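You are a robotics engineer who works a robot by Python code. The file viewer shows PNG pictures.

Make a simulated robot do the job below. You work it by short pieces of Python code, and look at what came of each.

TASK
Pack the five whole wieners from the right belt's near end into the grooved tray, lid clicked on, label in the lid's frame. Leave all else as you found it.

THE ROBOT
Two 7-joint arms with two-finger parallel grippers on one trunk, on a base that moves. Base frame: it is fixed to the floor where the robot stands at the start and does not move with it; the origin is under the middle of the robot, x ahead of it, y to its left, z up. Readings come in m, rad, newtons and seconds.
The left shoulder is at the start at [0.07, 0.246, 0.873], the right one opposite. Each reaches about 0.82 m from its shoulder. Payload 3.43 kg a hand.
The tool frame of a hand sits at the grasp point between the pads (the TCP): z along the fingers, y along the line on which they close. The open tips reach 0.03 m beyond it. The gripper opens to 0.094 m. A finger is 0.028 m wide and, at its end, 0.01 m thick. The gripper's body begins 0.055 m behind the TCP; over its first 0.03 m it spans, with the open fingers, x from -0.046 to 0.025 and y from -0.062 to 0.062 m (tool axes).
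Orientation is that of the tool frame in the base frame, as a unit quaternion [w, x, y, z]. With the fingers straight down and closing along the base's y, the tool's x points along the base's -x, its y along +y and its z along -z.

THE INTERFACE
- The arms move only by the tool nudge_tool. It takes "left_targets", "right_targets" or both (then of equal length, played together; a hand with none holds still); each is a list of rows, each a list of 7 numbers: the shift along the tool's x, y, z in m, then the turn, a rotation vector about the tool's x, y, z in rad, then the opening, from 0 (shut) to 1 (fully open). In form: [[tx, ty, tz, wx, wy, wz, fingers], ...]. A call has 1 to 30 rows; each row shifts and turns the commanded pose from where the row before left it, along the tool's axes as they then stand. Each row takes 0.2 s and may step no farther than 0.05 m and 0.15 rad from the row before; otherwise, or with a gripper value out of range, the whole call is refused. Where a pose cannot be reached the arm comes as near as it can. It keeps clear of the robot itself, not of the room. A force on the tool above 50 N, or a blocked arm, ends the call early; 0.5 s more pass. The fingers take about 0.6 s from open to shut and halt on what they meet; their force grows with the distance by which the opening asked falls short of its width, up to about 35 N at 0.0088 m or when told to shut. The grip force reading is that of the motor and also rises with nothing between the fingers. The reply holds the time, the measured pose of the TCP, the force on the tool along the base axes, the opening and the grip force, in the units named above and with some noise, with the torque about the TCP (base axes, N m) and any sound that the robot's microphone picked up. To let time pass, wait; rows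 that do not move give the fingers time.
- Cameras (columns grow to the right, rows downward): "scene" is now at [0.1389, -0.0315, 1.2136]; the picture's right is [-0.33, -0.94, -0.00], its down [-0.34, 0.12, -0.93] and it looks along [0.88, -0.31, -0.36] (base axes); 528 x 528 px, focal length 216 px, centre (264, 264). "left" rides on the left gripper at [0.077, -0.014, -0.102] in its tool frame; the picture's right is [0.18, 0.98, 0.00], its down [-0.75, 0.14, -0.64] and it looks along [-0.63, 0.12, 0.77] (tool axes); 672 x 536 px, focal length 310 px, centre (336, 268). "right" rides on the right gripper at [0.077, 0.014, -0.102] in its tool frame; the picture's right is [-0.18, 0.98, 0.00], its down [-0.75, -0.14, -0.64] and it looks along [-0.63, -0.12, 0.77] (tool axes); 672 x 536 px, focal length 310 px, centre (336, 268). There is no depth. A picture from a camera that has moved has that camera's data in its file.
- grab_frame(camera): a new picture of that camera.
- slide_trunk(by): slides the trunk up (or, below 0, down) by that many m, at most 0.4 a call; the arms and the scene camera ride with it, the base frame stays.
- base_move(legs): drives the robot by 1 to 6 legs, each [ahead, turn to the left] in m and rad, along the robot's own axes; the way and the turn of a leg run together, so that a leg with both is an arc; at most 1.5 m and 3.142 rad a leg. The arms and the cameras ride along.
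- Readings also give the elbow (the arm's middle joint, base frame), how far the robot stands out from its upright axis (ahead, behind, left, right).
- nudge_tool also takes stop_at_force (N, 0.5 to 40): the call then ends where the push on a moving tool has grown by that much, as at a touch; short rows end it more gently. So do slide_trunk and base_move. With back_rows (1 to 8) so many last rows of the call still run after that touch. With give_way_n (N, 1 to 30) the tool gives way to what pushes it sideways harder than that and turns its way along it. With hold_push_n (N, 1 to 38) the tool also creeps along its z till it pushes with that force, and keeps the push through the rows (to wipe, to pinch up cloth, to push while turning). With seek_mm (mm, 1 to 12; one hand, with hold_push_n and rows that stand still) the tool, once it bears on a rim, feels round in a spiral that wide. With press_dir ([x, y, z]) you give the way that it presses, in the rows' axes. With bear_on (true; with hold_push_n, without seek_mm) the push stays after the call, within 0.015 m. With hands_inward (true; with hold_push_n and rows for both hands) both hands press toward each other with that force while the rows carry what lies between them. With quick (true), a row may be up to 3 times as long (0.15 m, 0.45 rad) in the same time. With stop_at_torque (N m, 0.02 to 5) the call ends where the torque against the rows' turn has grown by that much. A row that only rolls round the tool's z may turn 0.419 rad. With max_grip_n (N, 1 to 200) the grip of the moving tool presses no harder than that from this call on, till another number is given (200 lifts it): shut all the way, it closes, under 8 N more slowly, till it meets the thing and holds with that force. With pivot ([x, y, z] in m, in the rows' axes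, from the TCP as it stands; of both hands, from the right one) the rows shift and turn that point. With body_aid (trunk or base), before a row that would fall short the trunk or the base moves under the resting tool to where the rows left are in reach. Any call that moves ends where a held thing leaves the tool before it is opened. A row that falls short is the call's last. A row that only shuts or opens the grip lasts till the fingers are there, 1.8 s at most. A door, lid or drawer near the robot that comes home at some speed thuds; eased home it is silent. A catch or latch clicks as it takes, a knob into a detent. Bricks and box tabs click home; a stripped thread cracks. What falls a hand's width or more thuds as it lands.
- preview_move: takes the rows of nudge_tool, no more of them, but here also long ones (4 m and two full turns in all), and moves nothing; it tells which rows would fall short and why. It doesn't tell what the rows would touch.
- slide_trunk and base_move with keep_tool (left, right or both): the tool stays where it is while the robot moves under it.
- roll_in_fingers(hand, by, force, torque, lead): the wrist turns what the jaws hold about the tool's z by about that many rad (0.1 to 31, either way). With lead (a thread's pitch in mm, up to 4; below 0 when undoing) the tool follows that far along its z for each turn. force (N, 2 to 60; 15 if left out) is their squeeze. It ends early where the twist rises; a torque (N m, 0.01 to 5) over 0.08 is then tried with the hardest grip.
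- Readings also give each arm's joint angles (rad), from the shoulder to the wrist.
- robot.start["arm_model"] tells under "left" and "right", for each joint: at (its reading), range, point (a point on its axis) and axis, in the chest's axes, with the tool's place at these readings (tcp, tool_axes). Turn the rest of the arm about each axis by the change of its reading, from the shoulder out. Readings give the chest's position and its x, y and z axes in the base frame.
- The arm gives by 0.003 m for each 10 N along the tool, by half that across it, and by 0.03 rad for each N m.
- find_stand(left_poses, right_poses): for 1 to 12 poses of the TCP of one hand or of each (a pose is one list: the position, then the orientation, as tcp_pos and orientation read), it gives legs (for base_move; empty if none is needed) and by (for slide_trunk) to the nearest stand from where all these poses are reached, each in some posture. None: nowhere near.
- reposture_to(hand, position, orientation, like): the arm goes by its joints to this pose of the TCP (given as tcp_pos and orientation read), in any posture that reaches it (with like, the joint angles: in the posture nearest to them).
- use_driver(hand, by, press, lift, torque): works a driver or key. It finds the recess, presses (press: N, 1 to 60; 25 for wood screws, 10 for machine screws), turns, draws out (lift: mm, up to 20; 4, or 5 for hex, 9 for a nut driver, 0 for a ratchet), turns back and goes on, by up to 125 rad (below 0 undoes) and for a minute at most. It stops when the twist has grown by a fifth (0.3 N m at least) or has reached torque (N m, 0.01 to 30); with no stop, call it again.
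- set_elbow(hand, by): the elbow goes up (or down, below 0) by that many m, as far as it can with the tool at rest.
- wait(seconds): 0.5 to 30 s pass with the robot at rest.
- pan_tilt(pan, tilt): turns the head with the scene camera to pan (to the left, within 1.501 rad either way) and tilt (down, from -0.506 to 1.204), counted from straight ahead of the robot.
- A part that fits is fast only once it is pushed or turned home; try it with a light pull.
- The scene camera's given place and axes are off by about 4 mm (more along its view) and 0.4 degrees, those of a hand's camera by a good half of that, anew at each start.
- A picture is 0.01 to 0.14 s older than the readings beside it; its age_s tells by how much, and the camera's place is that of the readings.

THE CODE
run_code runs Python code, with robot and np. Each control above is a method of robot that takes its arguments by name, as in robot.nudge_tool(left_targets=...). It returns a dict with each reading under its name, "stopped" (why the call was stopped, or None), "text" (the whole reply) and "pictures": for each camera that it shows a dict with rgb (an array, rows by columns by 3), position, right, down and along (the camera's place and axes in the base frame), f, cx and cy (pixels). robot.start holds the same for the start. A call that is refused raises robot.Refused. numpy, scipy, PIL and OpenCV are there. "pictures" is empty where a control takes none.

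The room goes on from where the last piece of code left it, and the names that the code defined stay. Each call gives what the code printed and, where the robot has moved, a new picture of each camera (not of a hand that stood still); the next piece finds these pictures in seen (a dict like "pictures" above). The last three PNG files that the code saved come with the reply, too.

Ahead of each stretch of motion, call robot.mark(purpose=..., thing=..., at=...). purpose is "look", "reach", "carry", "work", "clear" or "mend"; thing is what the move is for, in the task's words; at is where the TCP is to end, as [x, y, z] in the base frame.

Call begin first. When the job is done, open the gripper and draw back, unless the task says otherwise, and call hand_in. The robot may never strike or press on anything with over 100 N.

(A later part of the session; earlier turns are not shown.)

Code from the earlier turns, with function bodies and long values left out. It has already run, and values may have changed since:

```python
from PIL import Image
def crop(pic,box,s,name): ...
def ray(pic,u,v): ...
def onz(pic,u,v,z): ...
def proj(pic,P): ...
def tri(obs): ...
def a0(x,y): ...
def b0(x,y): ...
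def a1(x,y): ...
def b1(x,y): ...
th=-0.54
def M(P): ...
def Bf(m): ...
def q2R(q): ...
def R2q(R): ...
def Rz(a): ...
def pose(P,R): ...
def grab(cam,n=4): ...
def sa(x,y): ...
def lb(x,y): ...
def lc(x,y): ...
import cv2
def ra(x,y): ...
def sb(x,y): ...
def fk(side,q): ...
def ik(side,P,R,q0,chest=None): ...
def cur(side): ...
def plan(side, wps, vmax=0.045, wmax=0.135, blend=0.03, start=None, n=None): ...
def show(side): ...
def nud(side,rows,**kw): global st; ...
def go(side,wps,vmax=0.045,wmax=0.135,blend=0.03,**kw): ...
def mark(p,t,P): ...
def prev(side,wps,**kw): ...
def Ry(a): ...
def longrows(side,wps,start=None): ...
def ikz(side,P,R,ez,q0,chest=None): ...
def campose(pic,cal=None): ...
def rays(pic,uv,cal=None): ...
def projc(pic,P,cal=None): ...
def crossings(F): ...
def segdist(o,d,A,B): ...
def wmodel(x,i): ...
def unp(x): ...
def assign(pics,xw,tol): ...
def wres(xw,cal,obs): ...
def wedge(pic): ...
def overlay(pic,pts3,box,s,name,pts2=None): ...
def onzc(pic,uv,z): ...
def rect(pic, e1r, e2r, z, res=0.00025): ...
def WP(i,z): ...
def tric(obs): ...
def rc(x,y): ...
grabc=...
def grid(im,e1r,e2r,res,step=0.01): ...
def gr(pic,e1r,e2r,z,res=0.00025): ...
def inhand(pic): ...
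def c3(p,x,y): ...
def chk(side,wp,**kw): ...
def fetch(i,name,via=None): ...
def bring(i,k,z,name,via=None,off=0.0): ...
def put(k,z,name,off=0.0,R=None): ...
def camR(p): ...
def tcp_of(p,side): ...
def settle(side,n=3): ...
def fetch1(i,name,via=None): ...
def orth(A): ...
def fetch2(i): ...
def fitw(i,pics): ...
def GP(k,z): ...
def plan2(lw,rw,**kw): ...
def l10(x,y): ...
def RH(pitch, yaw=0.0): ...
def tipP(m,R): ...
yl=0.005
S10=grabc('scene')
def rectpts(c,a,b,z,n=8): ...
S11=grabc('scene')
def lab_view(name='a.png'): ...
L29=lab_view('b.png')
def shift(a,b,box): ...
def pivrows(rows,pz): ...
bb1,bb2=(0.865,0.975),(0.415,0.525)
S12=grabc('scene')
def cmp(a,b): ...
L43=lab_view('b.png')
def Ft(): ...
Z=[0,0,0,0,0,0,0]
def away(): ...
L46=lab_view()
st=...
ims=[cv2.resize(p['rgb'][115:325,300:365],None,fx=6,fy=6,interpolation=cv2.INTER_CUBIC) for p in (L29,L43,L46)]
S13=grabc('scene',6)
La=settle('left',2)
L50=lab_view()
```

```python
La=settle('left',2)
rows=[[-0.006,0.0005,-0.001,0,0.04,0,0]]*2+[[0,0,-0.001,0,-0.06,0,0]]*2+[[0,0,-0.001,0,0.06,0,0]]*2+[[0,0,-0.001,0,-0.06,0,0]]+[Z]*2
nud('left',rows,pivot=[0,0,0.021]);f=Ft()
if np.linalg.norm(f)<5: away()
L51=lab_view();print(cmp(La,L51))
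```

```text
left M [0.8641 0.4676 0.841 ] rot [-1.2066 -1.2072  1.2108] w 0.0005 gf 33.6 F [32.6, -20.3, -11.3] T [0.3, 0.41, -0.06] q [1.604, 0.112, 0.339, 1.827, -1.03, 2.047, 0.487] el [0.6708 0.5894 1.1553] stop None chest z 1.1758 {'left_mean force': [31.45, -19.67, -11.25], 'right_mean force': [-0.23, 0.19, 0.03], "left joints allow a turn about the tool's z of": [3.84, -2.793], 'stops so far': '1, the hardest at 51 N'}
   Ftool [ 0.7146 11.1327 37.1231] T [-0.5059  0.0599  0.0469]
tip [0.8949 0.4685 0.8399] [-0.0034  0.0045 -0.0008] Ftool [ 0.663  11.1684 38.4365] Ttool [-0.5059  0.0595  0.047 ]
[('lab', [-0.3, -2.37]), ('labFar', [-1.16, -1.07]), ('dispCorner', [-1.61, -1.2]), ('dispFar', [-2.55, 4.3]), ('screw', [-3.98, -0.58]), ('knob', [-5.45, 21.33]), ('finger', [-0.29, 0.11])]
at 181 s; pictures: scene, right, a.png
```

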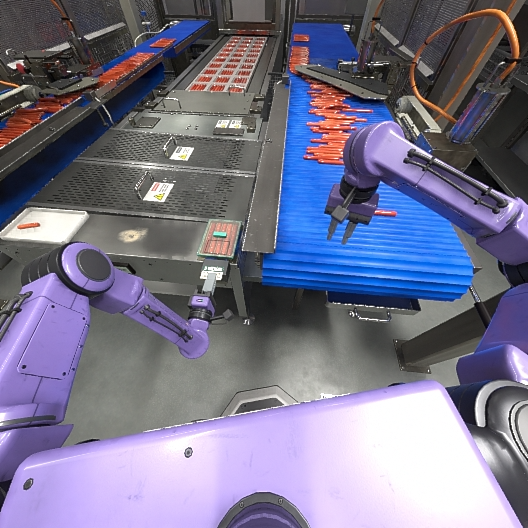

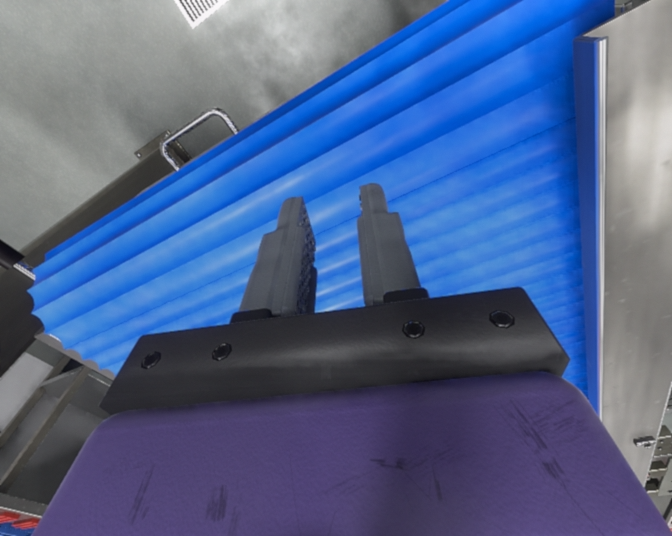

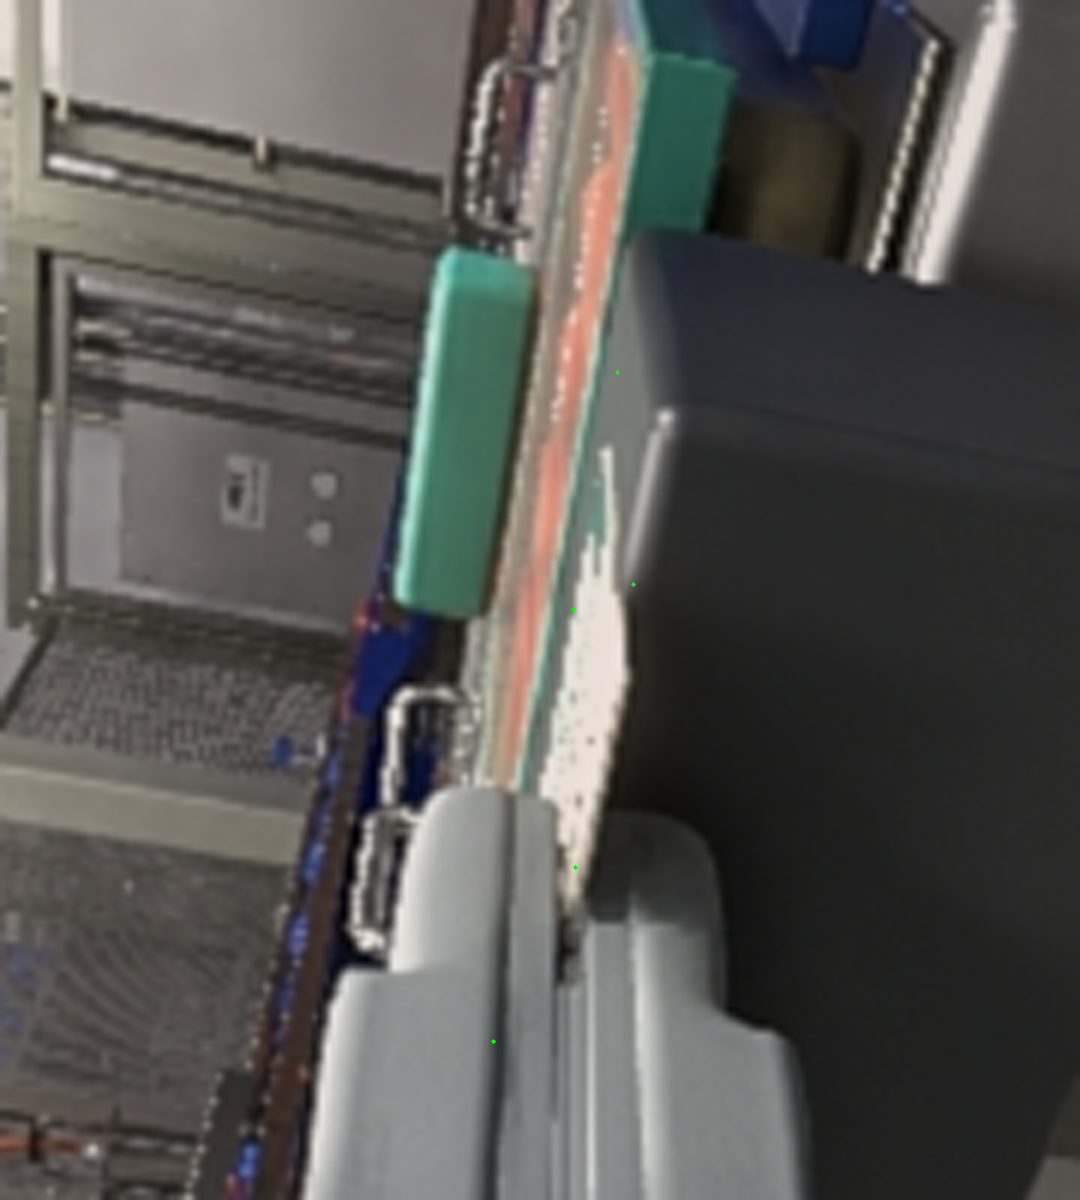

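```python
La=settle('left',2)
w=0.11
rows=[[0,0,-0.0005,0,-w,0,0]]+([[0,0,-0.0007,0,w,0,0]]*2+[[0,0,-0.0007,0,-w,0,0]]*2)*2+[[0,0,-0.0005,0,w,0,0]]+[Z]*2
nud('left',rows,pivot=[0,0,0.023]);f=Ft()
if np.linalg.norm(f)<5 and st['stopped'] is None: away()
L52=lab_view();print(cmp(La,L52))
```

```text
left M [0.8623 0.4692 0.8402] rot [-1.2072 -1.1959  1.2108] w 0.0004 gf 34.0 F [6.1, -7.2, -16.6] T [0.36, 0.52, 0.2] q [1.604, 0.113, 0.34, 1.819, -1.016, 2.014, 0.506] el [0.6694 0.5886 1.155 ] stop stopped in row 4 (left hand): the force on the tool passed its limit at 60 N (the readings are from after the stop); the commanded pose is now the measured one chest z 1.1764 {"left joints allow a turn about the tool's z of": [3.84, -2.793], 'stops so far': '2, the hardest at 60 N', 'stopped in row 4 (left hand)': 'the force on the tool passed its limit at 60 N (the readings are from after the stop); the commanded pose is now the measured one'}
   Ftool [ 2.9346 16.521   9.1134] T [-0.6308 -0.2021  0.0353]
tip [0.8934 0.4695 0.8411] [-0.0078  0.0089 -0.0017] Ftool [ 2.9764 16.5352  9.074 ] Ttool [-0.6309 -0.2014  0.0374]
[('lab', [-0.21, -1.8]), ('labFar', [-0.4, -0.31]), ('dispCorner', [-0.56, -2.09]), ('dispFar', [-0.74, 0.01]), ('screw', [-1.83, -1.73]), ('knob', [-1.66, 1.38]), ('finger', [-0.38, 0.89])]
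at 182 s; hardest force stop 60 N; pictures: scene, right, a.png
```

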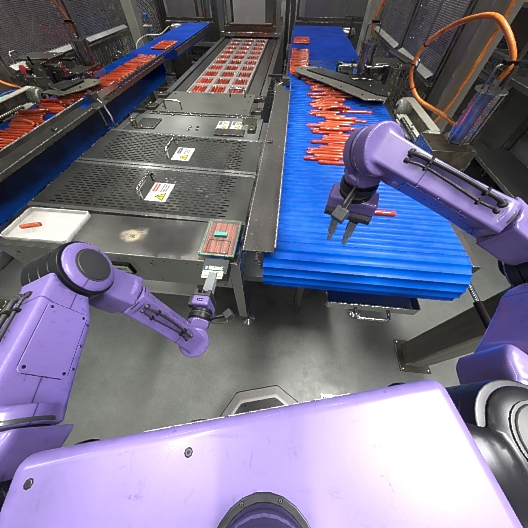

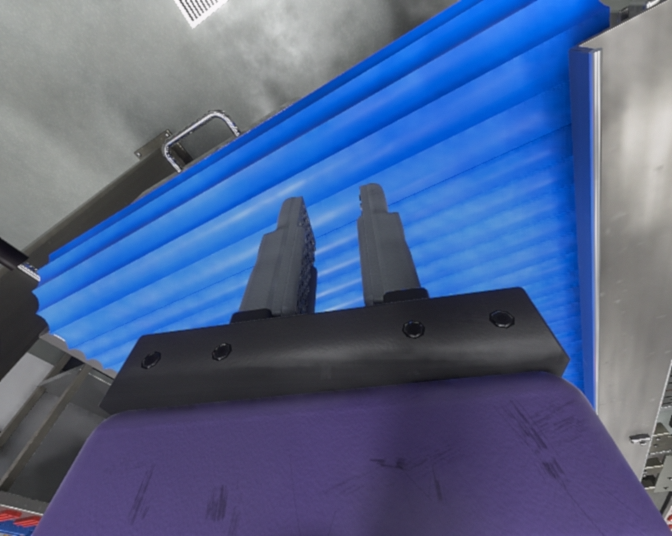

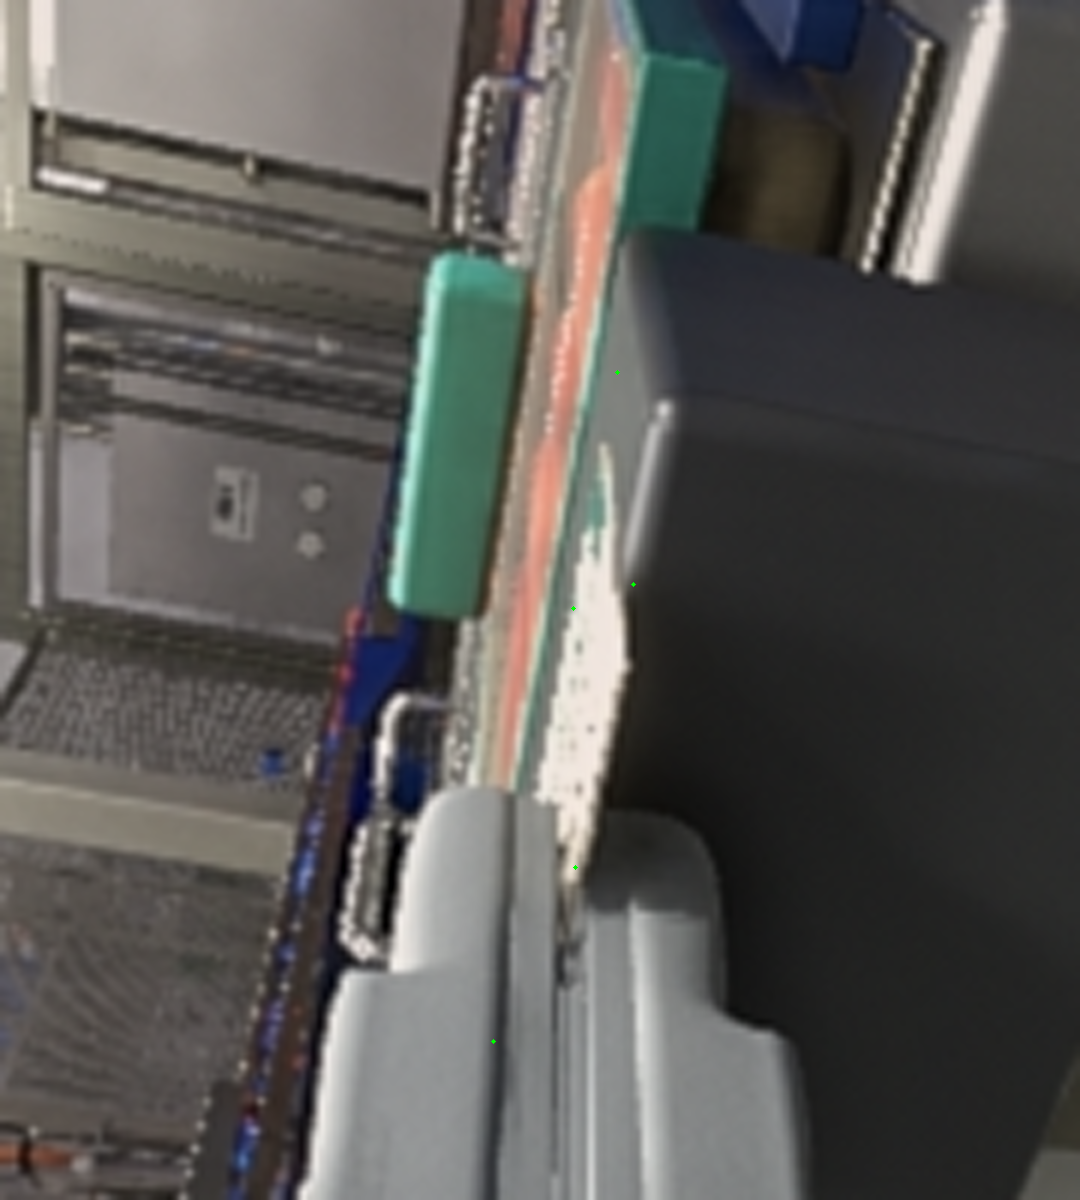

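```python
mark("mend","label, pinched anew by its tab",tipP([0.888,0.471,0.846],RH(0.5,yl)))
nud('left',[[0.001,0.0055,0.004,0,0,0,0],[0,0,0,0,0,0,0.21]]);Ft()
La=settle('left',3);P,R=La['tcp'];print(M(P+R[:,2]*.03))
H=np.array([0.8932,0.4712,0.8408])
def hingeP(m,R,d=0.0365): return Bf(m)-R[:,2]*d
go('left',[(hingeP(H,RH(0.05,yl)),RH(0.05,yl),0.21),(hingeP(H+[0,0,0.0025],RH(0.5,yl)),RH(0.5,yl),0.21)],vmax=0.01,blend=0.0);Ft()
L53=lab_view('b.png')
```

```text
left M [0.8606 0.4687 0.8375] rot [-1.2175 -1.2126  1.1977] w 0.0195 gf 0.0 F [0.7, -0.5, -0.5] T [0.0, 0.0, 0.0] q [1.583, 0.105, 0.335, 1.792, -1.033, 2.039, 0.499] el [0.6704 0.5862 1.1563] stop None chest z 1.1755 {"left joints allow a turn about the tool's z of": [3.84, -2.618], 'stops so far': '2, the hardest at 60 N'}
   Ftool [0.0646 0.5081 0.8531] T [0. 0. 0.]
[0.8907 0.4671 0.8388]
left M [0.8602 0.4715 0.8603] rot [-0.8349 -0.8306  1.4079] w 0.0195 gf 0.0 F [0.0, -0.3, 0.1] T [-0.03, -0.01, -0.02] q [1.904, 0.297, 0.456, 2.066, -0.398, 1.267, 0.606] el [0.6406 0.6326 1.2392] stop None chest z 1.1755 {"left joints allow a turn about the tool's z of": [1.396, -4.189], 'stops so far': '2, the hardest at 60 N'}
   Ftool [ 0.2577 -0.161   0.0875] T [ 0.0239  0.0275 -0.0084]
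tip [0.8871 0.473  0.8462] [-0.5045  0.0022 -0.0035] Ftool [ 0.2583 -0.1608  0.0863] Ttool [ 0.0238  0.0276 -0.0084]
at 185 s; pictures: scene, left, b.png
```

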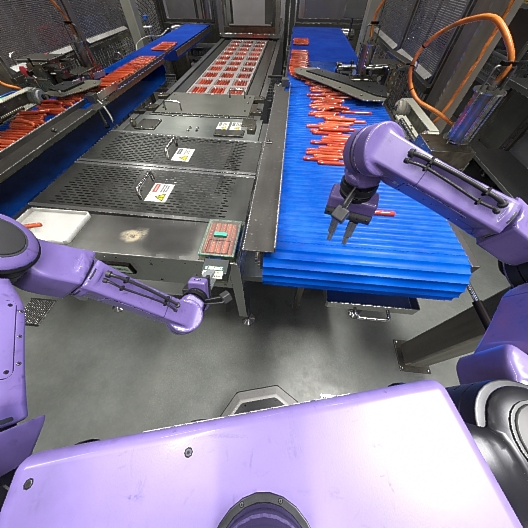

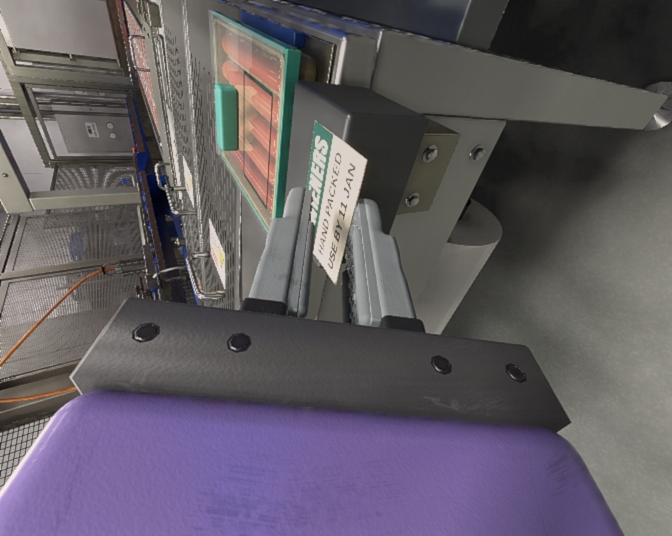

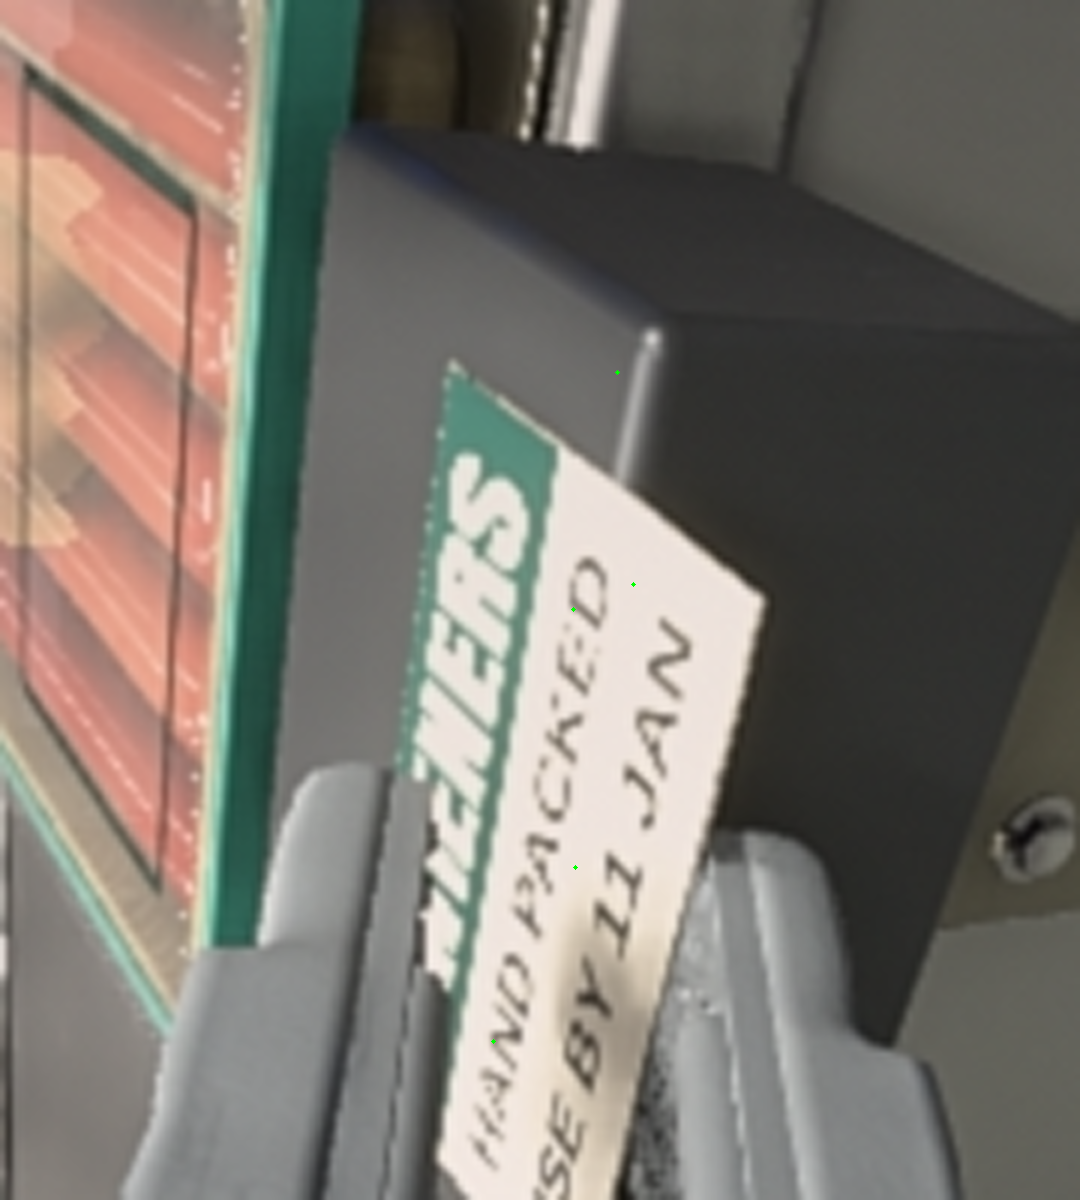

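```python
import inspect
print(st['text'])
from PIL import Image
for c in ('left','right','scene'):
    p=robot.grab_frame(camera=c)['pictures'][c]
    Image.fromarray(p['rgb']).resize((p['rgb'].shape[1]*2,p['rgb'].shape[0]*2),Image.LANCZOS).save(f'now_{c}.png')
```

```text
t: 184.8
left_tcp_pos: [0.9802, -0.0378, 0.8603]
left_orientation: [0.25, -0.425, 0.748, -0.444]
left_wrist_force: [0.0, -0.3, 0.1]
left_torque: [-0.03, -0.01, -0.02]
left_gripper_width: 0.0195
left_grip_force: 0.0
left_joint angles: [1.904, 0.297, 0.456, 2.066, -0.398, 1.267, 0.606]
left_elbow: [0.8747, 0.2132, 1.2392]
right_tcp_pos: [0.8311, -0.3666, 1.0789]
right_orientation: [-0.001, 0.405, 0.914, -0.001]
right_wrist_force: [-0.1, 0.1, 0.3]
right_torque: [0.03, -0.01, 0.03]
right_gripper_width: 0.0261
right_grip_force: 0.0
right_joint angles: [1.574, 1.059, 1.84, 1.943, -0.625, -2.304, 2.297]
right_elbow: [0.5519, -0.529, 1.1833]
left joints allow a turn about the tool's z of: [1.396, -4.189]
trunk travel left (down, up): [-0.755, 0.085]
robot x, y, heading: [0.4579, -0.0005, -0.285]
stands out: [0.551, 0.272, 0.388, 0.557]
chest position: [0.4579, 0.0014, 1.1755]
chest axes: [[0.9614, -0.2752, -0.0002], [0.2752, 0.9614, -0.0001], [0.0003, 0.0, 1.0]]
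head pan, tilt: [-0.15, 0.951]
stops so far: 2, the hardest at 60 N
at 185 s; pictures: now_left.png, now_right.png, now_scene.png
```

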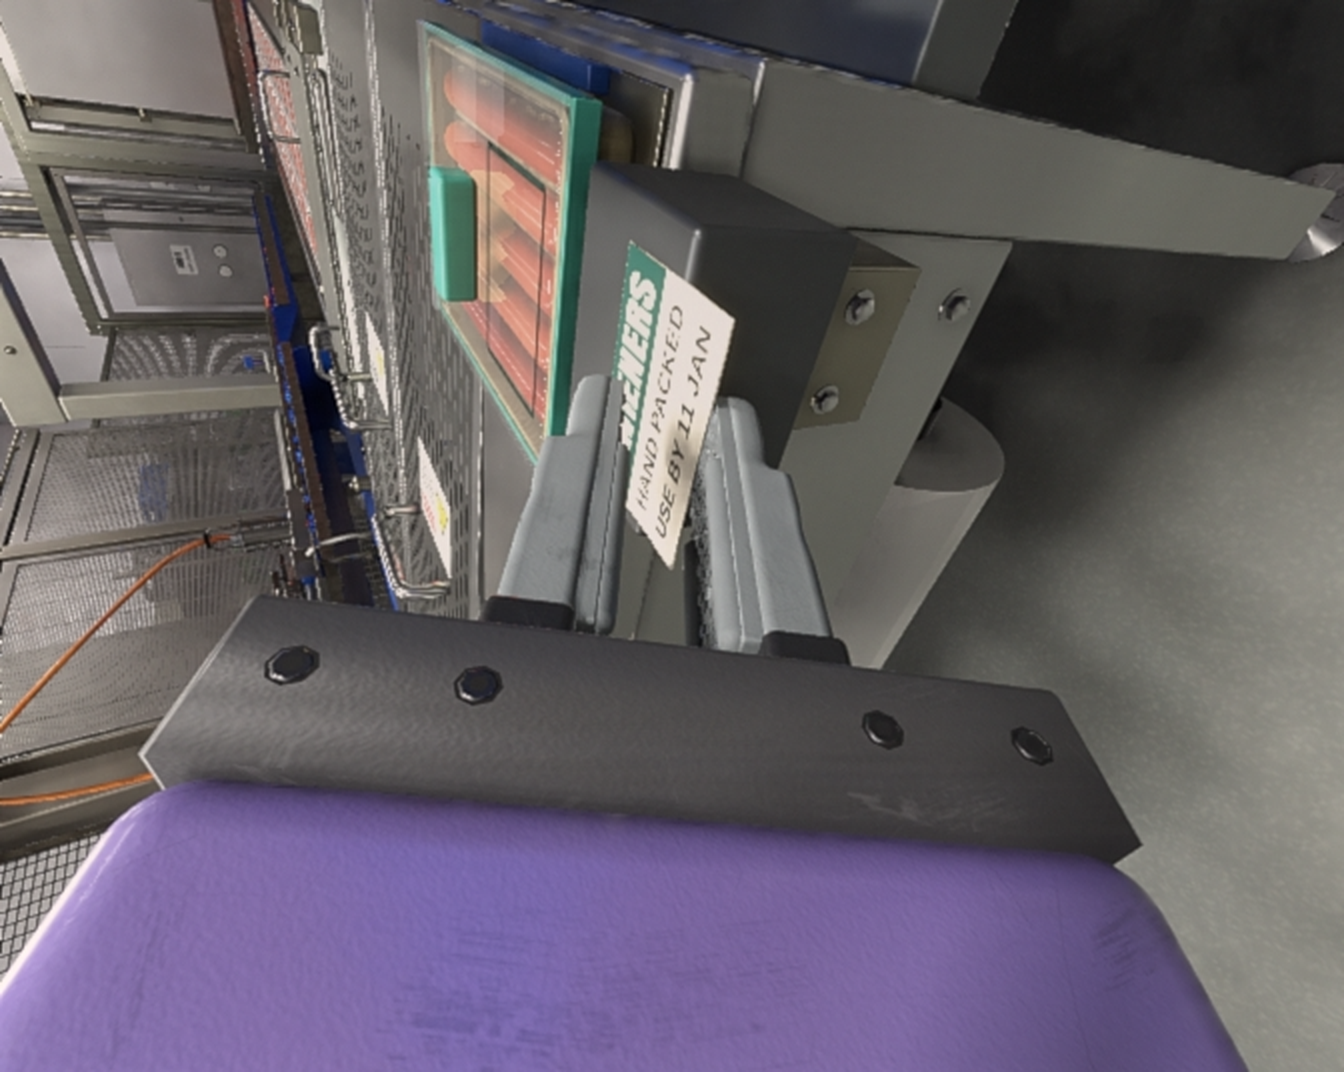

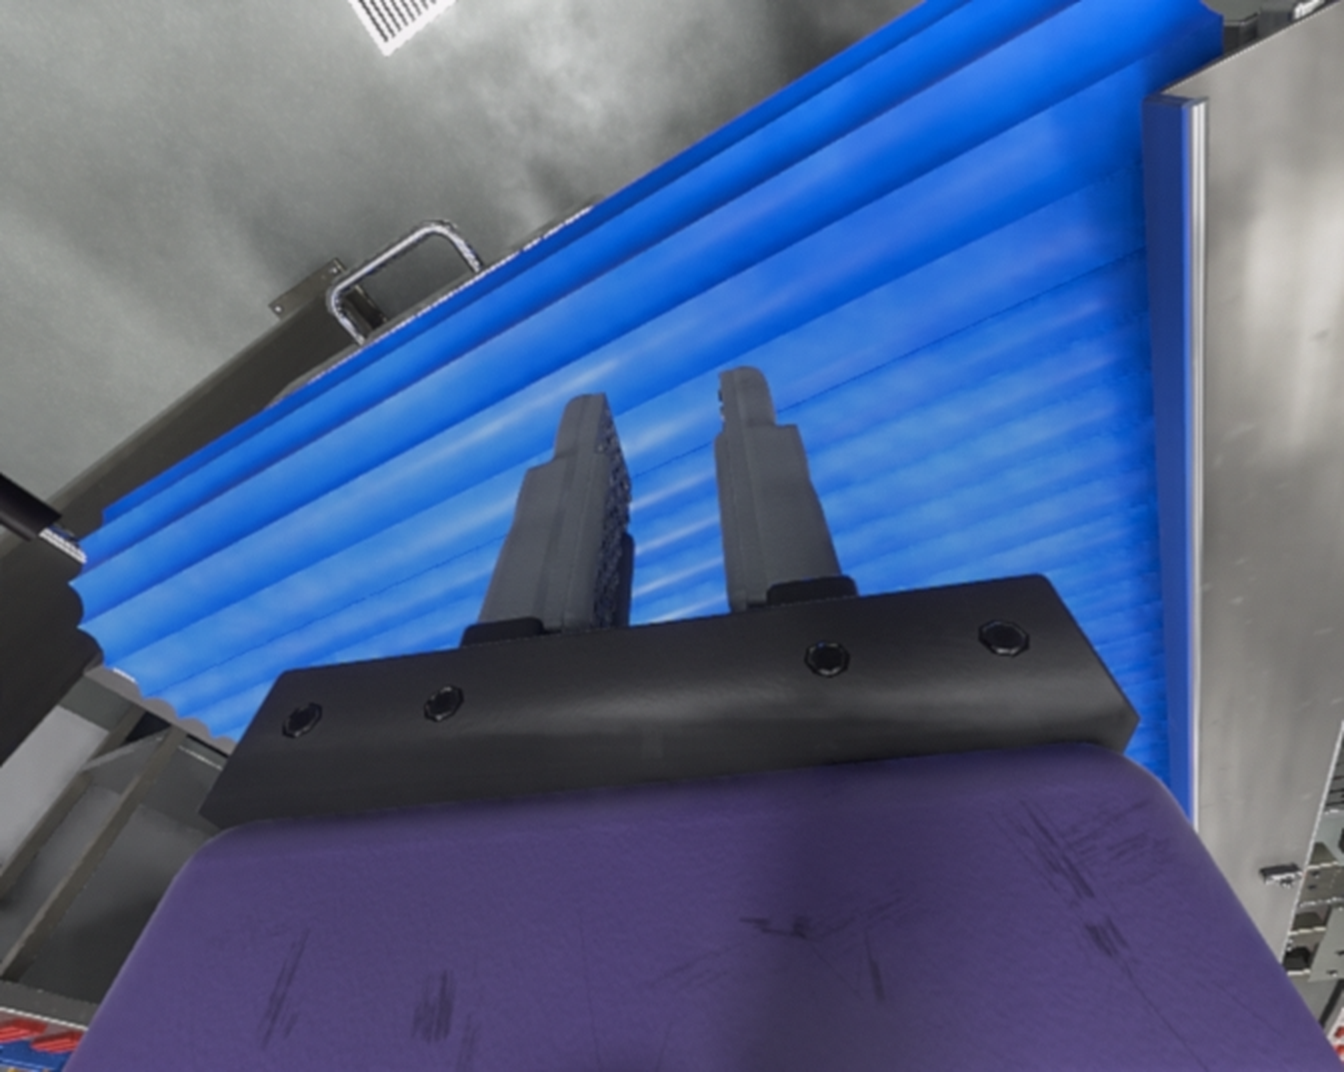

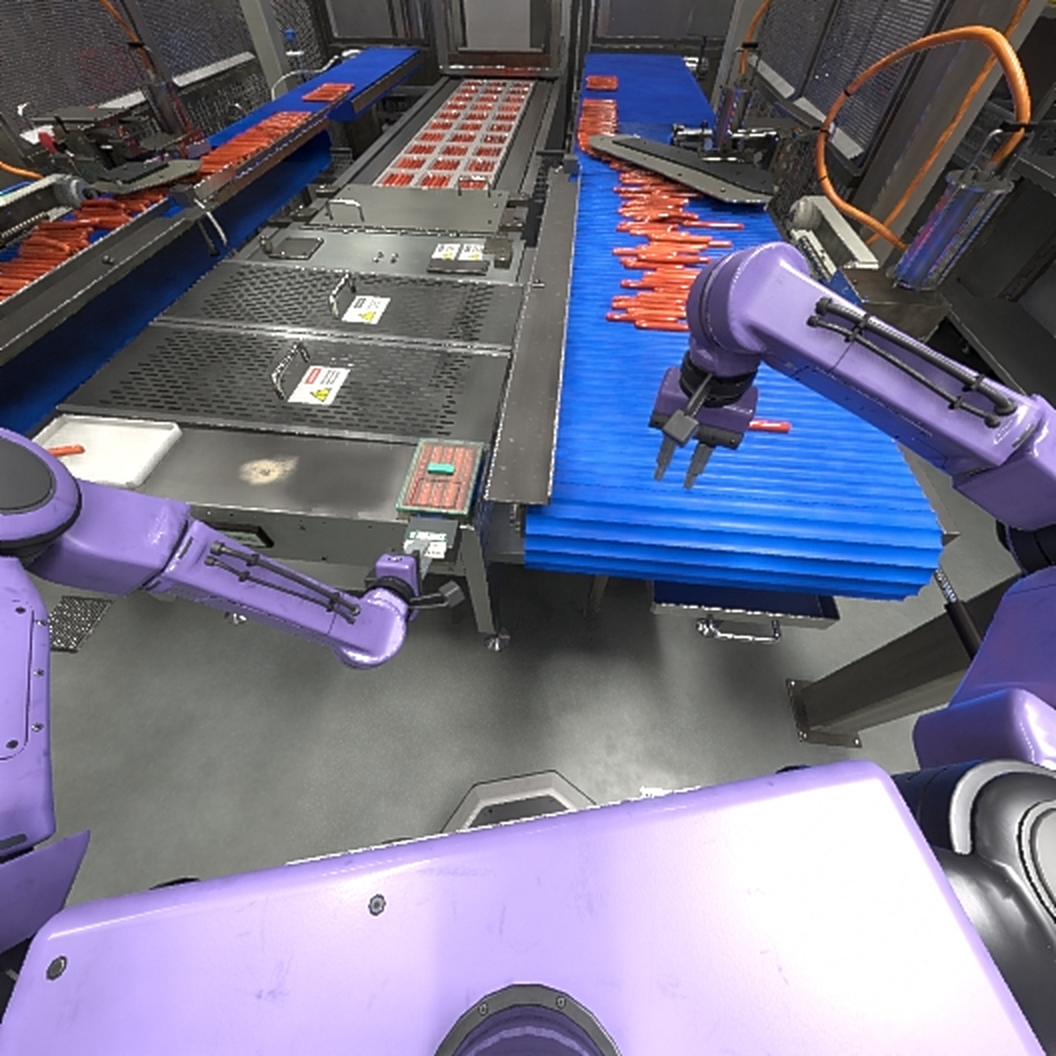

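```python
P,R=cur('left')
mark('work','label',P+np.array([0,0,0.02]))
up=R.T@np.array([0,0,1.0])
rows=[[0,0,0,0,0,0,0]]+[[*map(float,up*0.004),0,0,0,0]]*5
nud('left',rows,stop_at_force=14)
print(st['stopped']);Ft()
p=lab_view('a.png')
```

```text
left M [0.8591 0.4714 0.86  ] rot [-0.8159 -0.8078  1.4203] w 0.0002 gf 33.1 F [0.4, -0.1, -0.2] T [-0.01, 0.08, 0.03] q [1.915, 0.302, 0.461, 2.073, -0.363, 1.236, 0.604] el [0.6389 0.6332 1.2459] stop stopped in row 4 (left hand): the force on the tool changed by as much as was asked; the commanded pose now lies on the row's line, as far along as the tool got chest z 1.1751 {"left joints allow a turn about the tool's z of": [1.396, -4.189], 'stops so far': '2, the hardest at 60 N', 'stopped in row 4 (left hand)': "the force on the tool changed by as much as was asked; the commanded pose now lies on the row's line, as far along as the tool got"}
stopped in row 4 (left hand): the force on the tool changed by as much as was asked; the commanded pose now lies on the row's line, as far along as the tool got
   Ftool [-0.1203 -0.0274  0.4413] T [-0.0634 -0.0013 -0.0581]
tip [0.8845 0.4714 0.846 ] [-0.53    0.0021 -0.0049] Ftool [-0.1192 -0.0277  0.4416] Ttool [-0.0635 -0.0012 -0.058 ]
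at 186 s; pictures: scene, left, a.png
```

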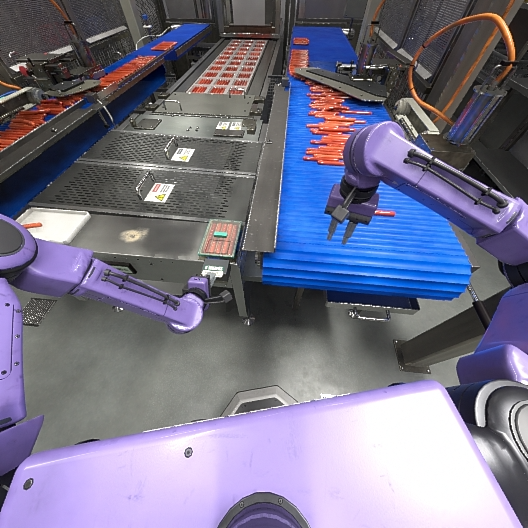

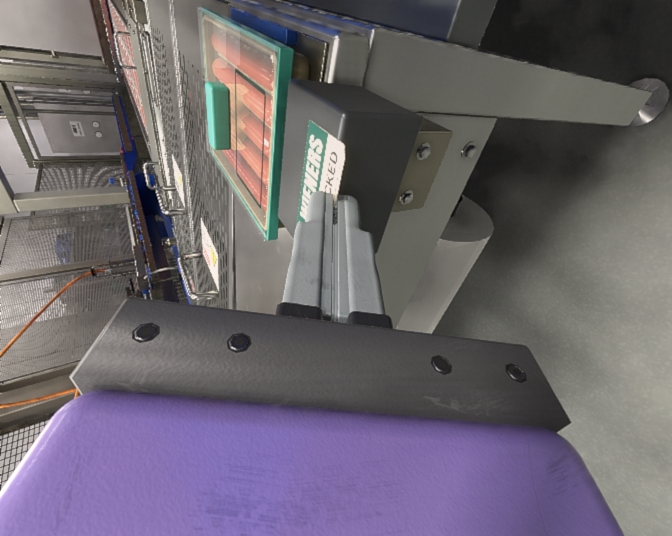

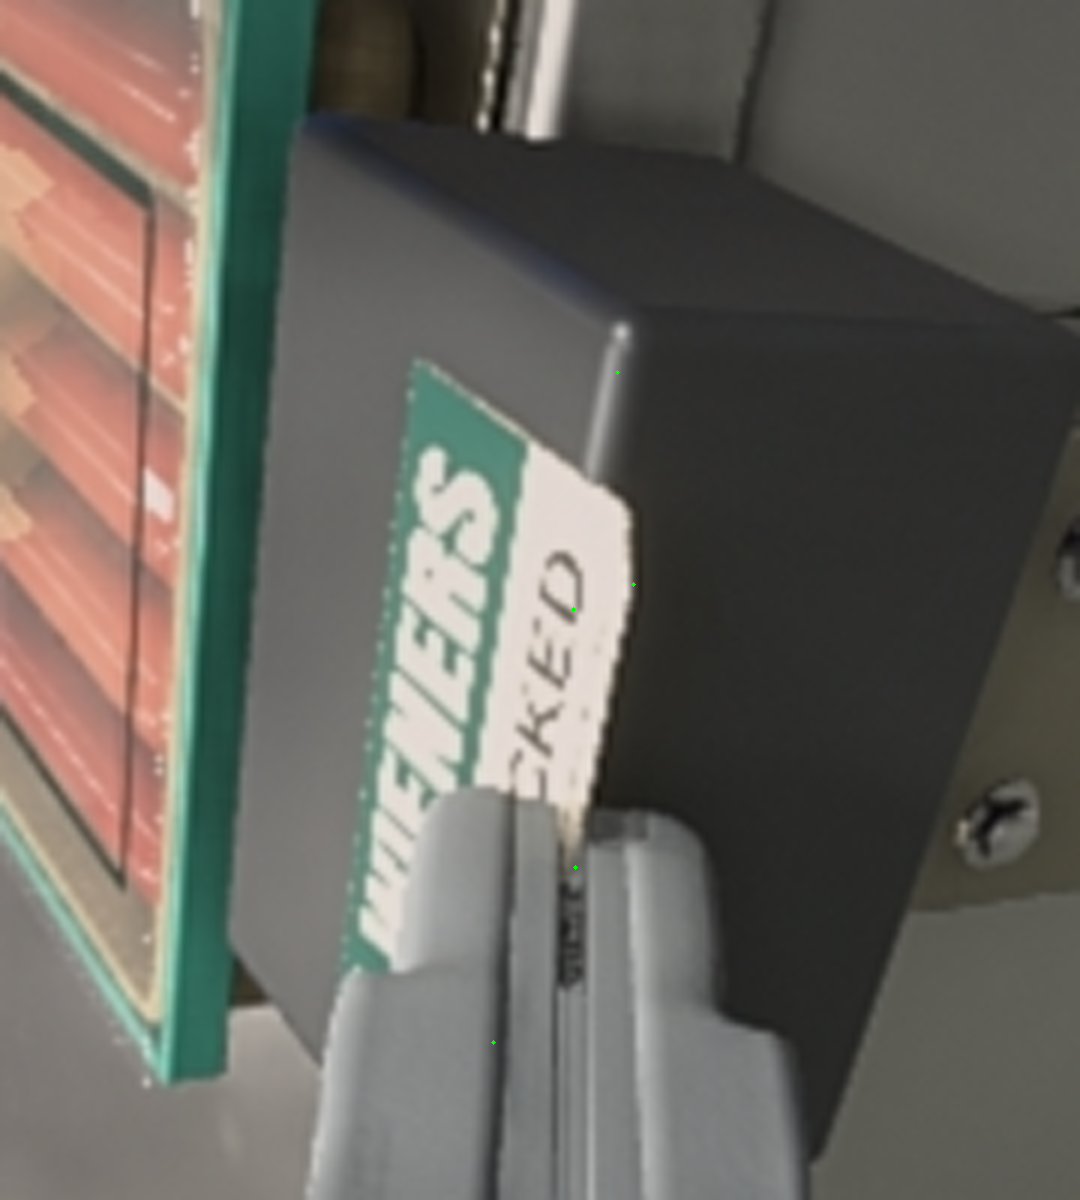

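```python
def Fm():
    f=np.array(st.get('left_mean force',st['left_wrist_force']));return np.round(Rz(th).T@f,2)
def shiftM(d,g=0):
    R=cur('left')[1];v=R.T@(Rz(th)@np.array(d,float));return [float(v[0]),float(v[1]),float(v[2]),0,0,0,g]
def wt(s):
    global st
    r=robot.wait(seconds=s);st=r
    extra={k:v for k,v in r.items() if 'sound' in k or 'heard' in k}
    print('  t',r['t'],'F(M)',Fm(),'P',np.round(M(r['left_tcp_pos']),4),'w',r['left_gripper_width'],extra)
print([k for k in st.keys()])
mark('work','label',cur('left')[0]+Rz(th)@np.array([-0.03,0,0.005]))
nud('left',[shiftM([-0.0015,0,0.0003])]);print(Fm())
wt(0.5);wt(1.0)
nud('left',[shiftM([-0.004,0,0.0005])]);print(Fm())
wt(0.5);wt(1.0);wt(1.0)
p=lab_view('a.png')
```

```text
['stopped', 'text', 't', 'left_tcp_pos', 'left_orientation', 'left_wrist_force', 'left_torque', 'left_gripper_width', 'left_grip_force', 'left_joint angles', 'left_elbow', 'right_tcp_pos', 'right_orientation', 'right_wrist_force', 'right_torque', 'right_gripper_width', 'right_grip_force', 'right_joint angles', 'right_elbow', "left joints allow a turn about the tool's z of", 'trunk travel left (down, up)', 'robot x, y, heading', 'stands out', 'chest position', 'chest axes', 'head pan, tilt', 'stops so far', 'stopped in row 4 (left hand)', 'pictures']
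left M [0.859  0.4713 0.8598] rot [-0.8165 -0.8125  1.4174] w 0.0002 gf 33.2 F [3.2, -1.4, 0.7] T [-0.14, 0.14, -0.2] q [1.913, 0.302, 0.459, 2.073, -0.372, 1.244, 0.604] el [0.6386 0.633  1.2431] stop None chest z 1.1749 {"left joints allow a turn about the tool's z of": [1.396, -4.189], 'stops so far': '2, the hardest at 60 N'}
[3.46 0.44 0.7 ]
  t 187.3 F(M) [ 3.09  0.63 -0.05] P [0.859  0.4714 0.8598] w 0.0002 {}
  t 188.3 F(M) [3.07 0.25 0.1 ] P [0.859  0.4714 0.8598] w 0.0002 {}
left M [0.859  0.4714 0.8597] rot [-0.8194 -0.8138  1.4157] w 0.0002 gf 33.0 F [8.9, -5.3, 0.1] T [0.08, 0.0, 0.19] q [1.915, 0.302, 0.457, 2.079, -0.379, 1.253, 0.602] el [0.6396 0.633  1.2443] stop None chest z 1.1757 {"left joints allow a turn about the tool's z of": [1.396, -4.189], 'stops so far': '2, the hardest at 60 N'}
[10.36  0.03  0.1 ]
  t 189.4 F(M) [10.15  0.5  -0.34] P [0.8589 0.4713 0.8597] w 0.0002 {}
  t 190.4 F(M) [10.1   0.36  0.01] P [0.8589 0.4713 0.8597] w 0.0002 {}
  t 191.4 F(M) [10.54  0.35 -0.43] P [0.8589 0.4713 0.8597] w 0.0002 {}
tip [0.8853 0.4712 0.8454] [-0.521   0.0028 -0.0058] Ftool [-0.2122 -5.3526  9.5249] Ttool [ 0.0298 -0.0923 -0.0195]
at 191 s; pictures: scene, a.png
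```

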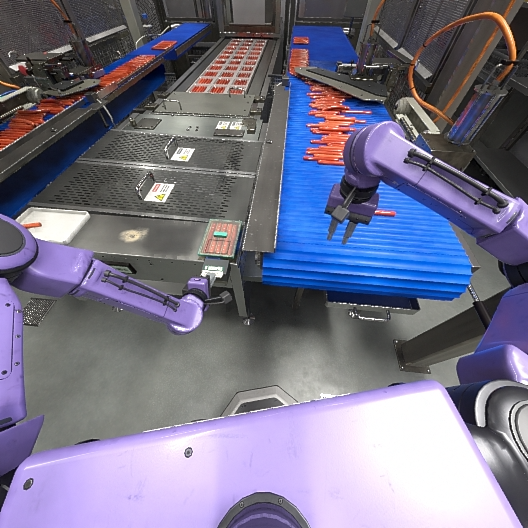

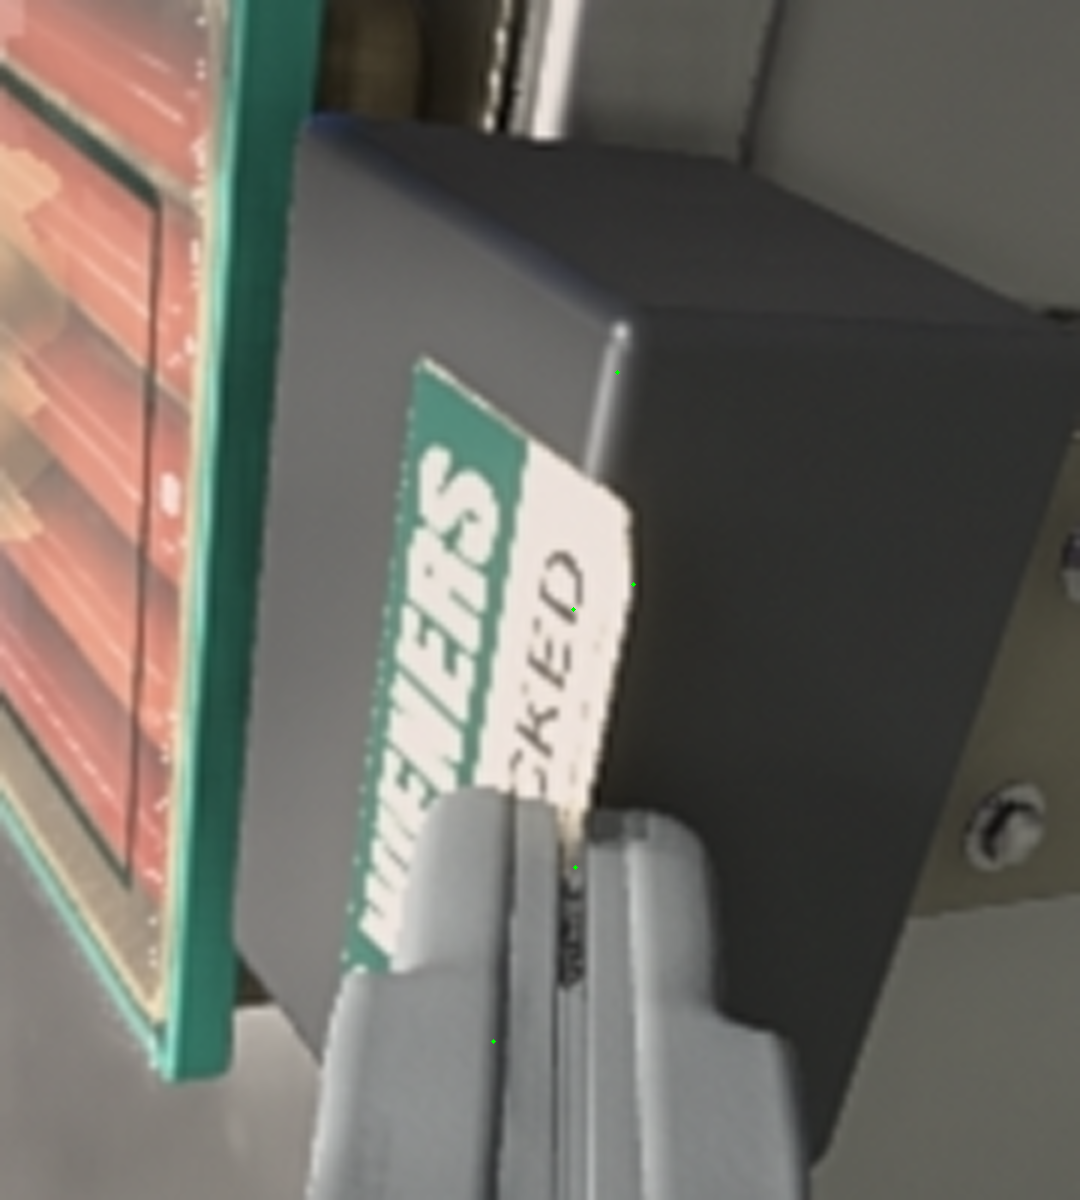

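```python
nud('left',[shiftM([0,0,-0.003]),shiftM([0,0,-0.004])]);print(Fm())
wt(0.7)
f=Fm()
p=lab_view('a.png')
```

```text
left M [0.859  0.4712 0.8584] rot [-0.8326 -0.8328  1.4126] w 0.0002 gf 33.3 F [9.5, -3.9, 9.6] T [-0.21, -0.49, 0.13] q [1.897, 0.297, 0.456, 2.066, -0.405, 1.278, 0.606] el [0.6421 0.6294 1.2417] stop None chest z 1.1757 {"left joints allow a turn about the tool's z of": [1.396, -4.189], 'stops so far': '2, the hardest at 60 N'}
[10.15  1.54  9.6 ]
  t 192.7 F(M) [9.33 1.83 9.64] P [0.8589 0.4711 0.8583] w 0.0002 {}
tip [0.885  0.4711 0.844 ] [-0.4982 -0.0003 -0.0052] Ftool [ -2.9379 -13.2818   3.4586] Ttool [ 0.5329  0.2876 -0.0001]
at 193 s; pictures: scene, a.png
```

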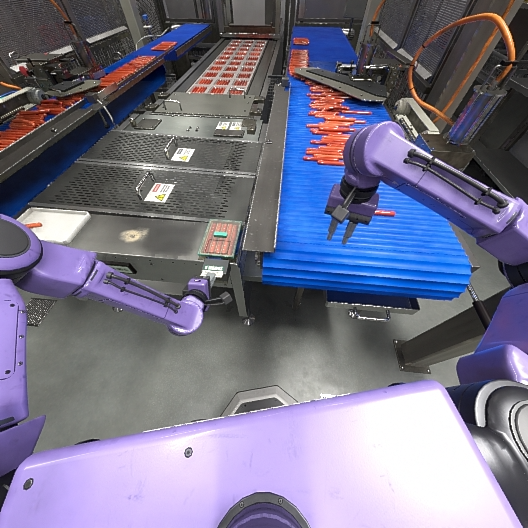

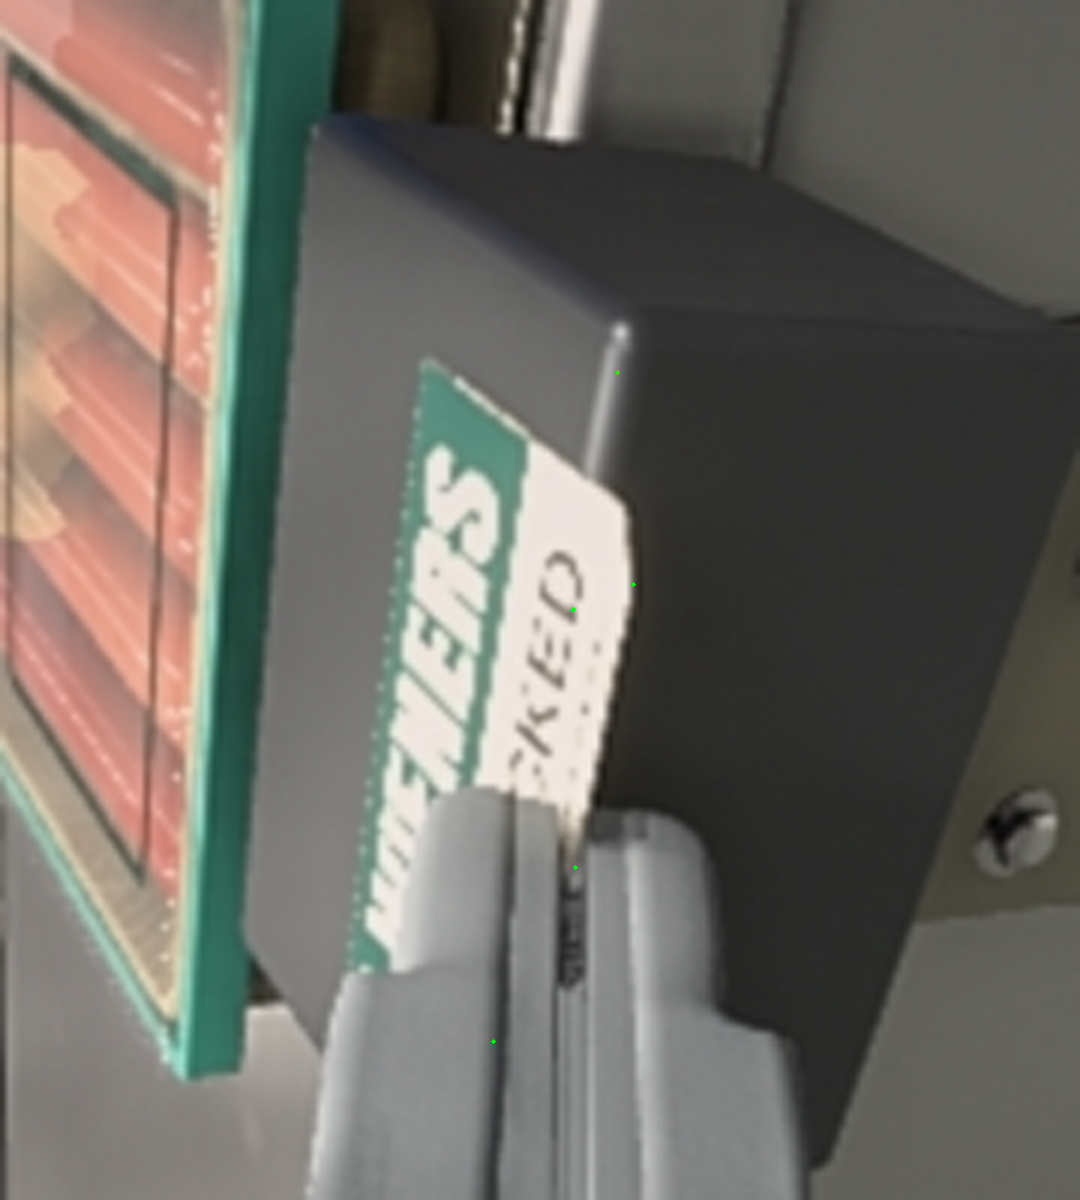

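```python
rows=[[0,0,0,0.14,0,0,0]]*9
pr=pivrows(rows,0.0391)
r=robot.preview_move(left_targets=pr);print(r['text'][:900])
rows=[[0,0,0,-0.14,0,0,0]]*8
pr=pivrows(rows,0.0391)
r=robot.preview_move(left_targets=pr);print(r['text'][:900])
print([ (j['at'],j['range']) for j in robot.start['arm_model']['left']['joints']] if 'joints' in robot.start['arm_model']['left'] else robot.start['arm_model']['left'])
```

```text
every row is in reach
every row is in reach
{'at': [2.78502, -0.19967, 0.65118, 0.73391, 1.05907, -2.67751, 1.7736], 'range': [[-1.15192, 2.96706], [-0.40143, 2.56563], [-2.56563, 2.56563], [0.03491, 2.51327], [-2.86234, 2.86234], [-2.86234, 2.86234], [-3.00197, 3.00197]], 'point': [[0.0699, 0.1772, 0.0001], [0.0699, 0.2464, 0.0], [0.0996, 0.2292, 0.0798], [0.1898, 0.1714, 0.2544], [0.2587, 0.1222, 0.3263], [0.4236, -0.0018, 0.422], [0.4236, -0.0018, 0.367]], 'axis': [[0.0, -1.0, 0.0001], [-0.9372, 0.0, 0.3489], [-0.342, 0.1982, -0.9186], [0.623, 0.7796, -0.0637], [-0.7251, 0.5451, -0.4208], [-0.8484, 0.1748, 0.4997], [-0.0005, 0.0003, 1.0]], 'slides': [False, False, False, False, False, False, False], 'tcp': [0.4237, -0.0018, 0.232], 'tool_axes': [[-1.0, 0.0003, -0.0005], [0.0003, 1.0, -0.0003], [0.0005, -0.0003, -1.0]]}
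at 193 s; pictures: scene
```

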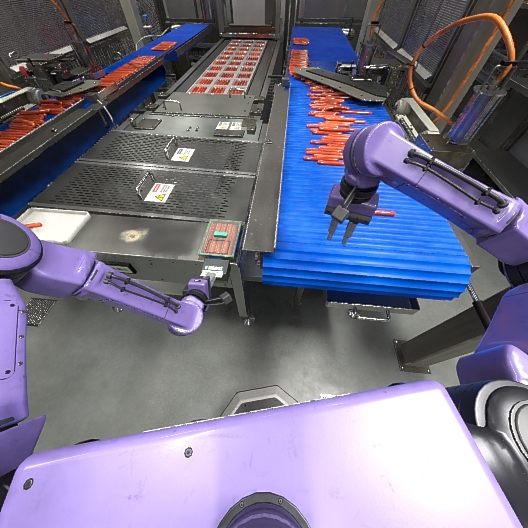

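```python
r0=shiftM([0,0,0.005])
rows=[r0,r0]+[[0,0,0,0.14,0,0,0]]*7
nud('left',rows,pivot=[0,0,0.0391]);print(Fm())
wt(0.5)
p=lab_view('a.png')
```

```text
left M [0.8556 0.4706 0.8246] rot [-1.5161 -1.5172  0.9762] w 0.0004 gf 34.2 F [16.0, -11.4, -7.4] T [0.47, 0.68, 0.03] q [1.307, 0.01, 0.276, 1.417, -1.602, 2.69, 0.11] el [0.6593 0.5602 1.0712] stop None chest z 1.1747 {"left joints allow a turn about the tool's z of": [3.142, -2.967], 'stops so far': '2, the hardest at 60 N'}
[19.58 -1.55 -7.4 ]
  t 195.6 F(M) [19.62 -1.5  -8.26] P [0.8556 0.4706 0.8247] w 0.0005 {}
tip [0.8842 0.471  0.8373] [ 0.4238  0.0045 -0.0015] Ftool [ 2.5821 15.2115 14.0197] Ttool [-0.8403  0.0596  0.0603]
at 196 s; pictures: scene, right, left, a.png
```

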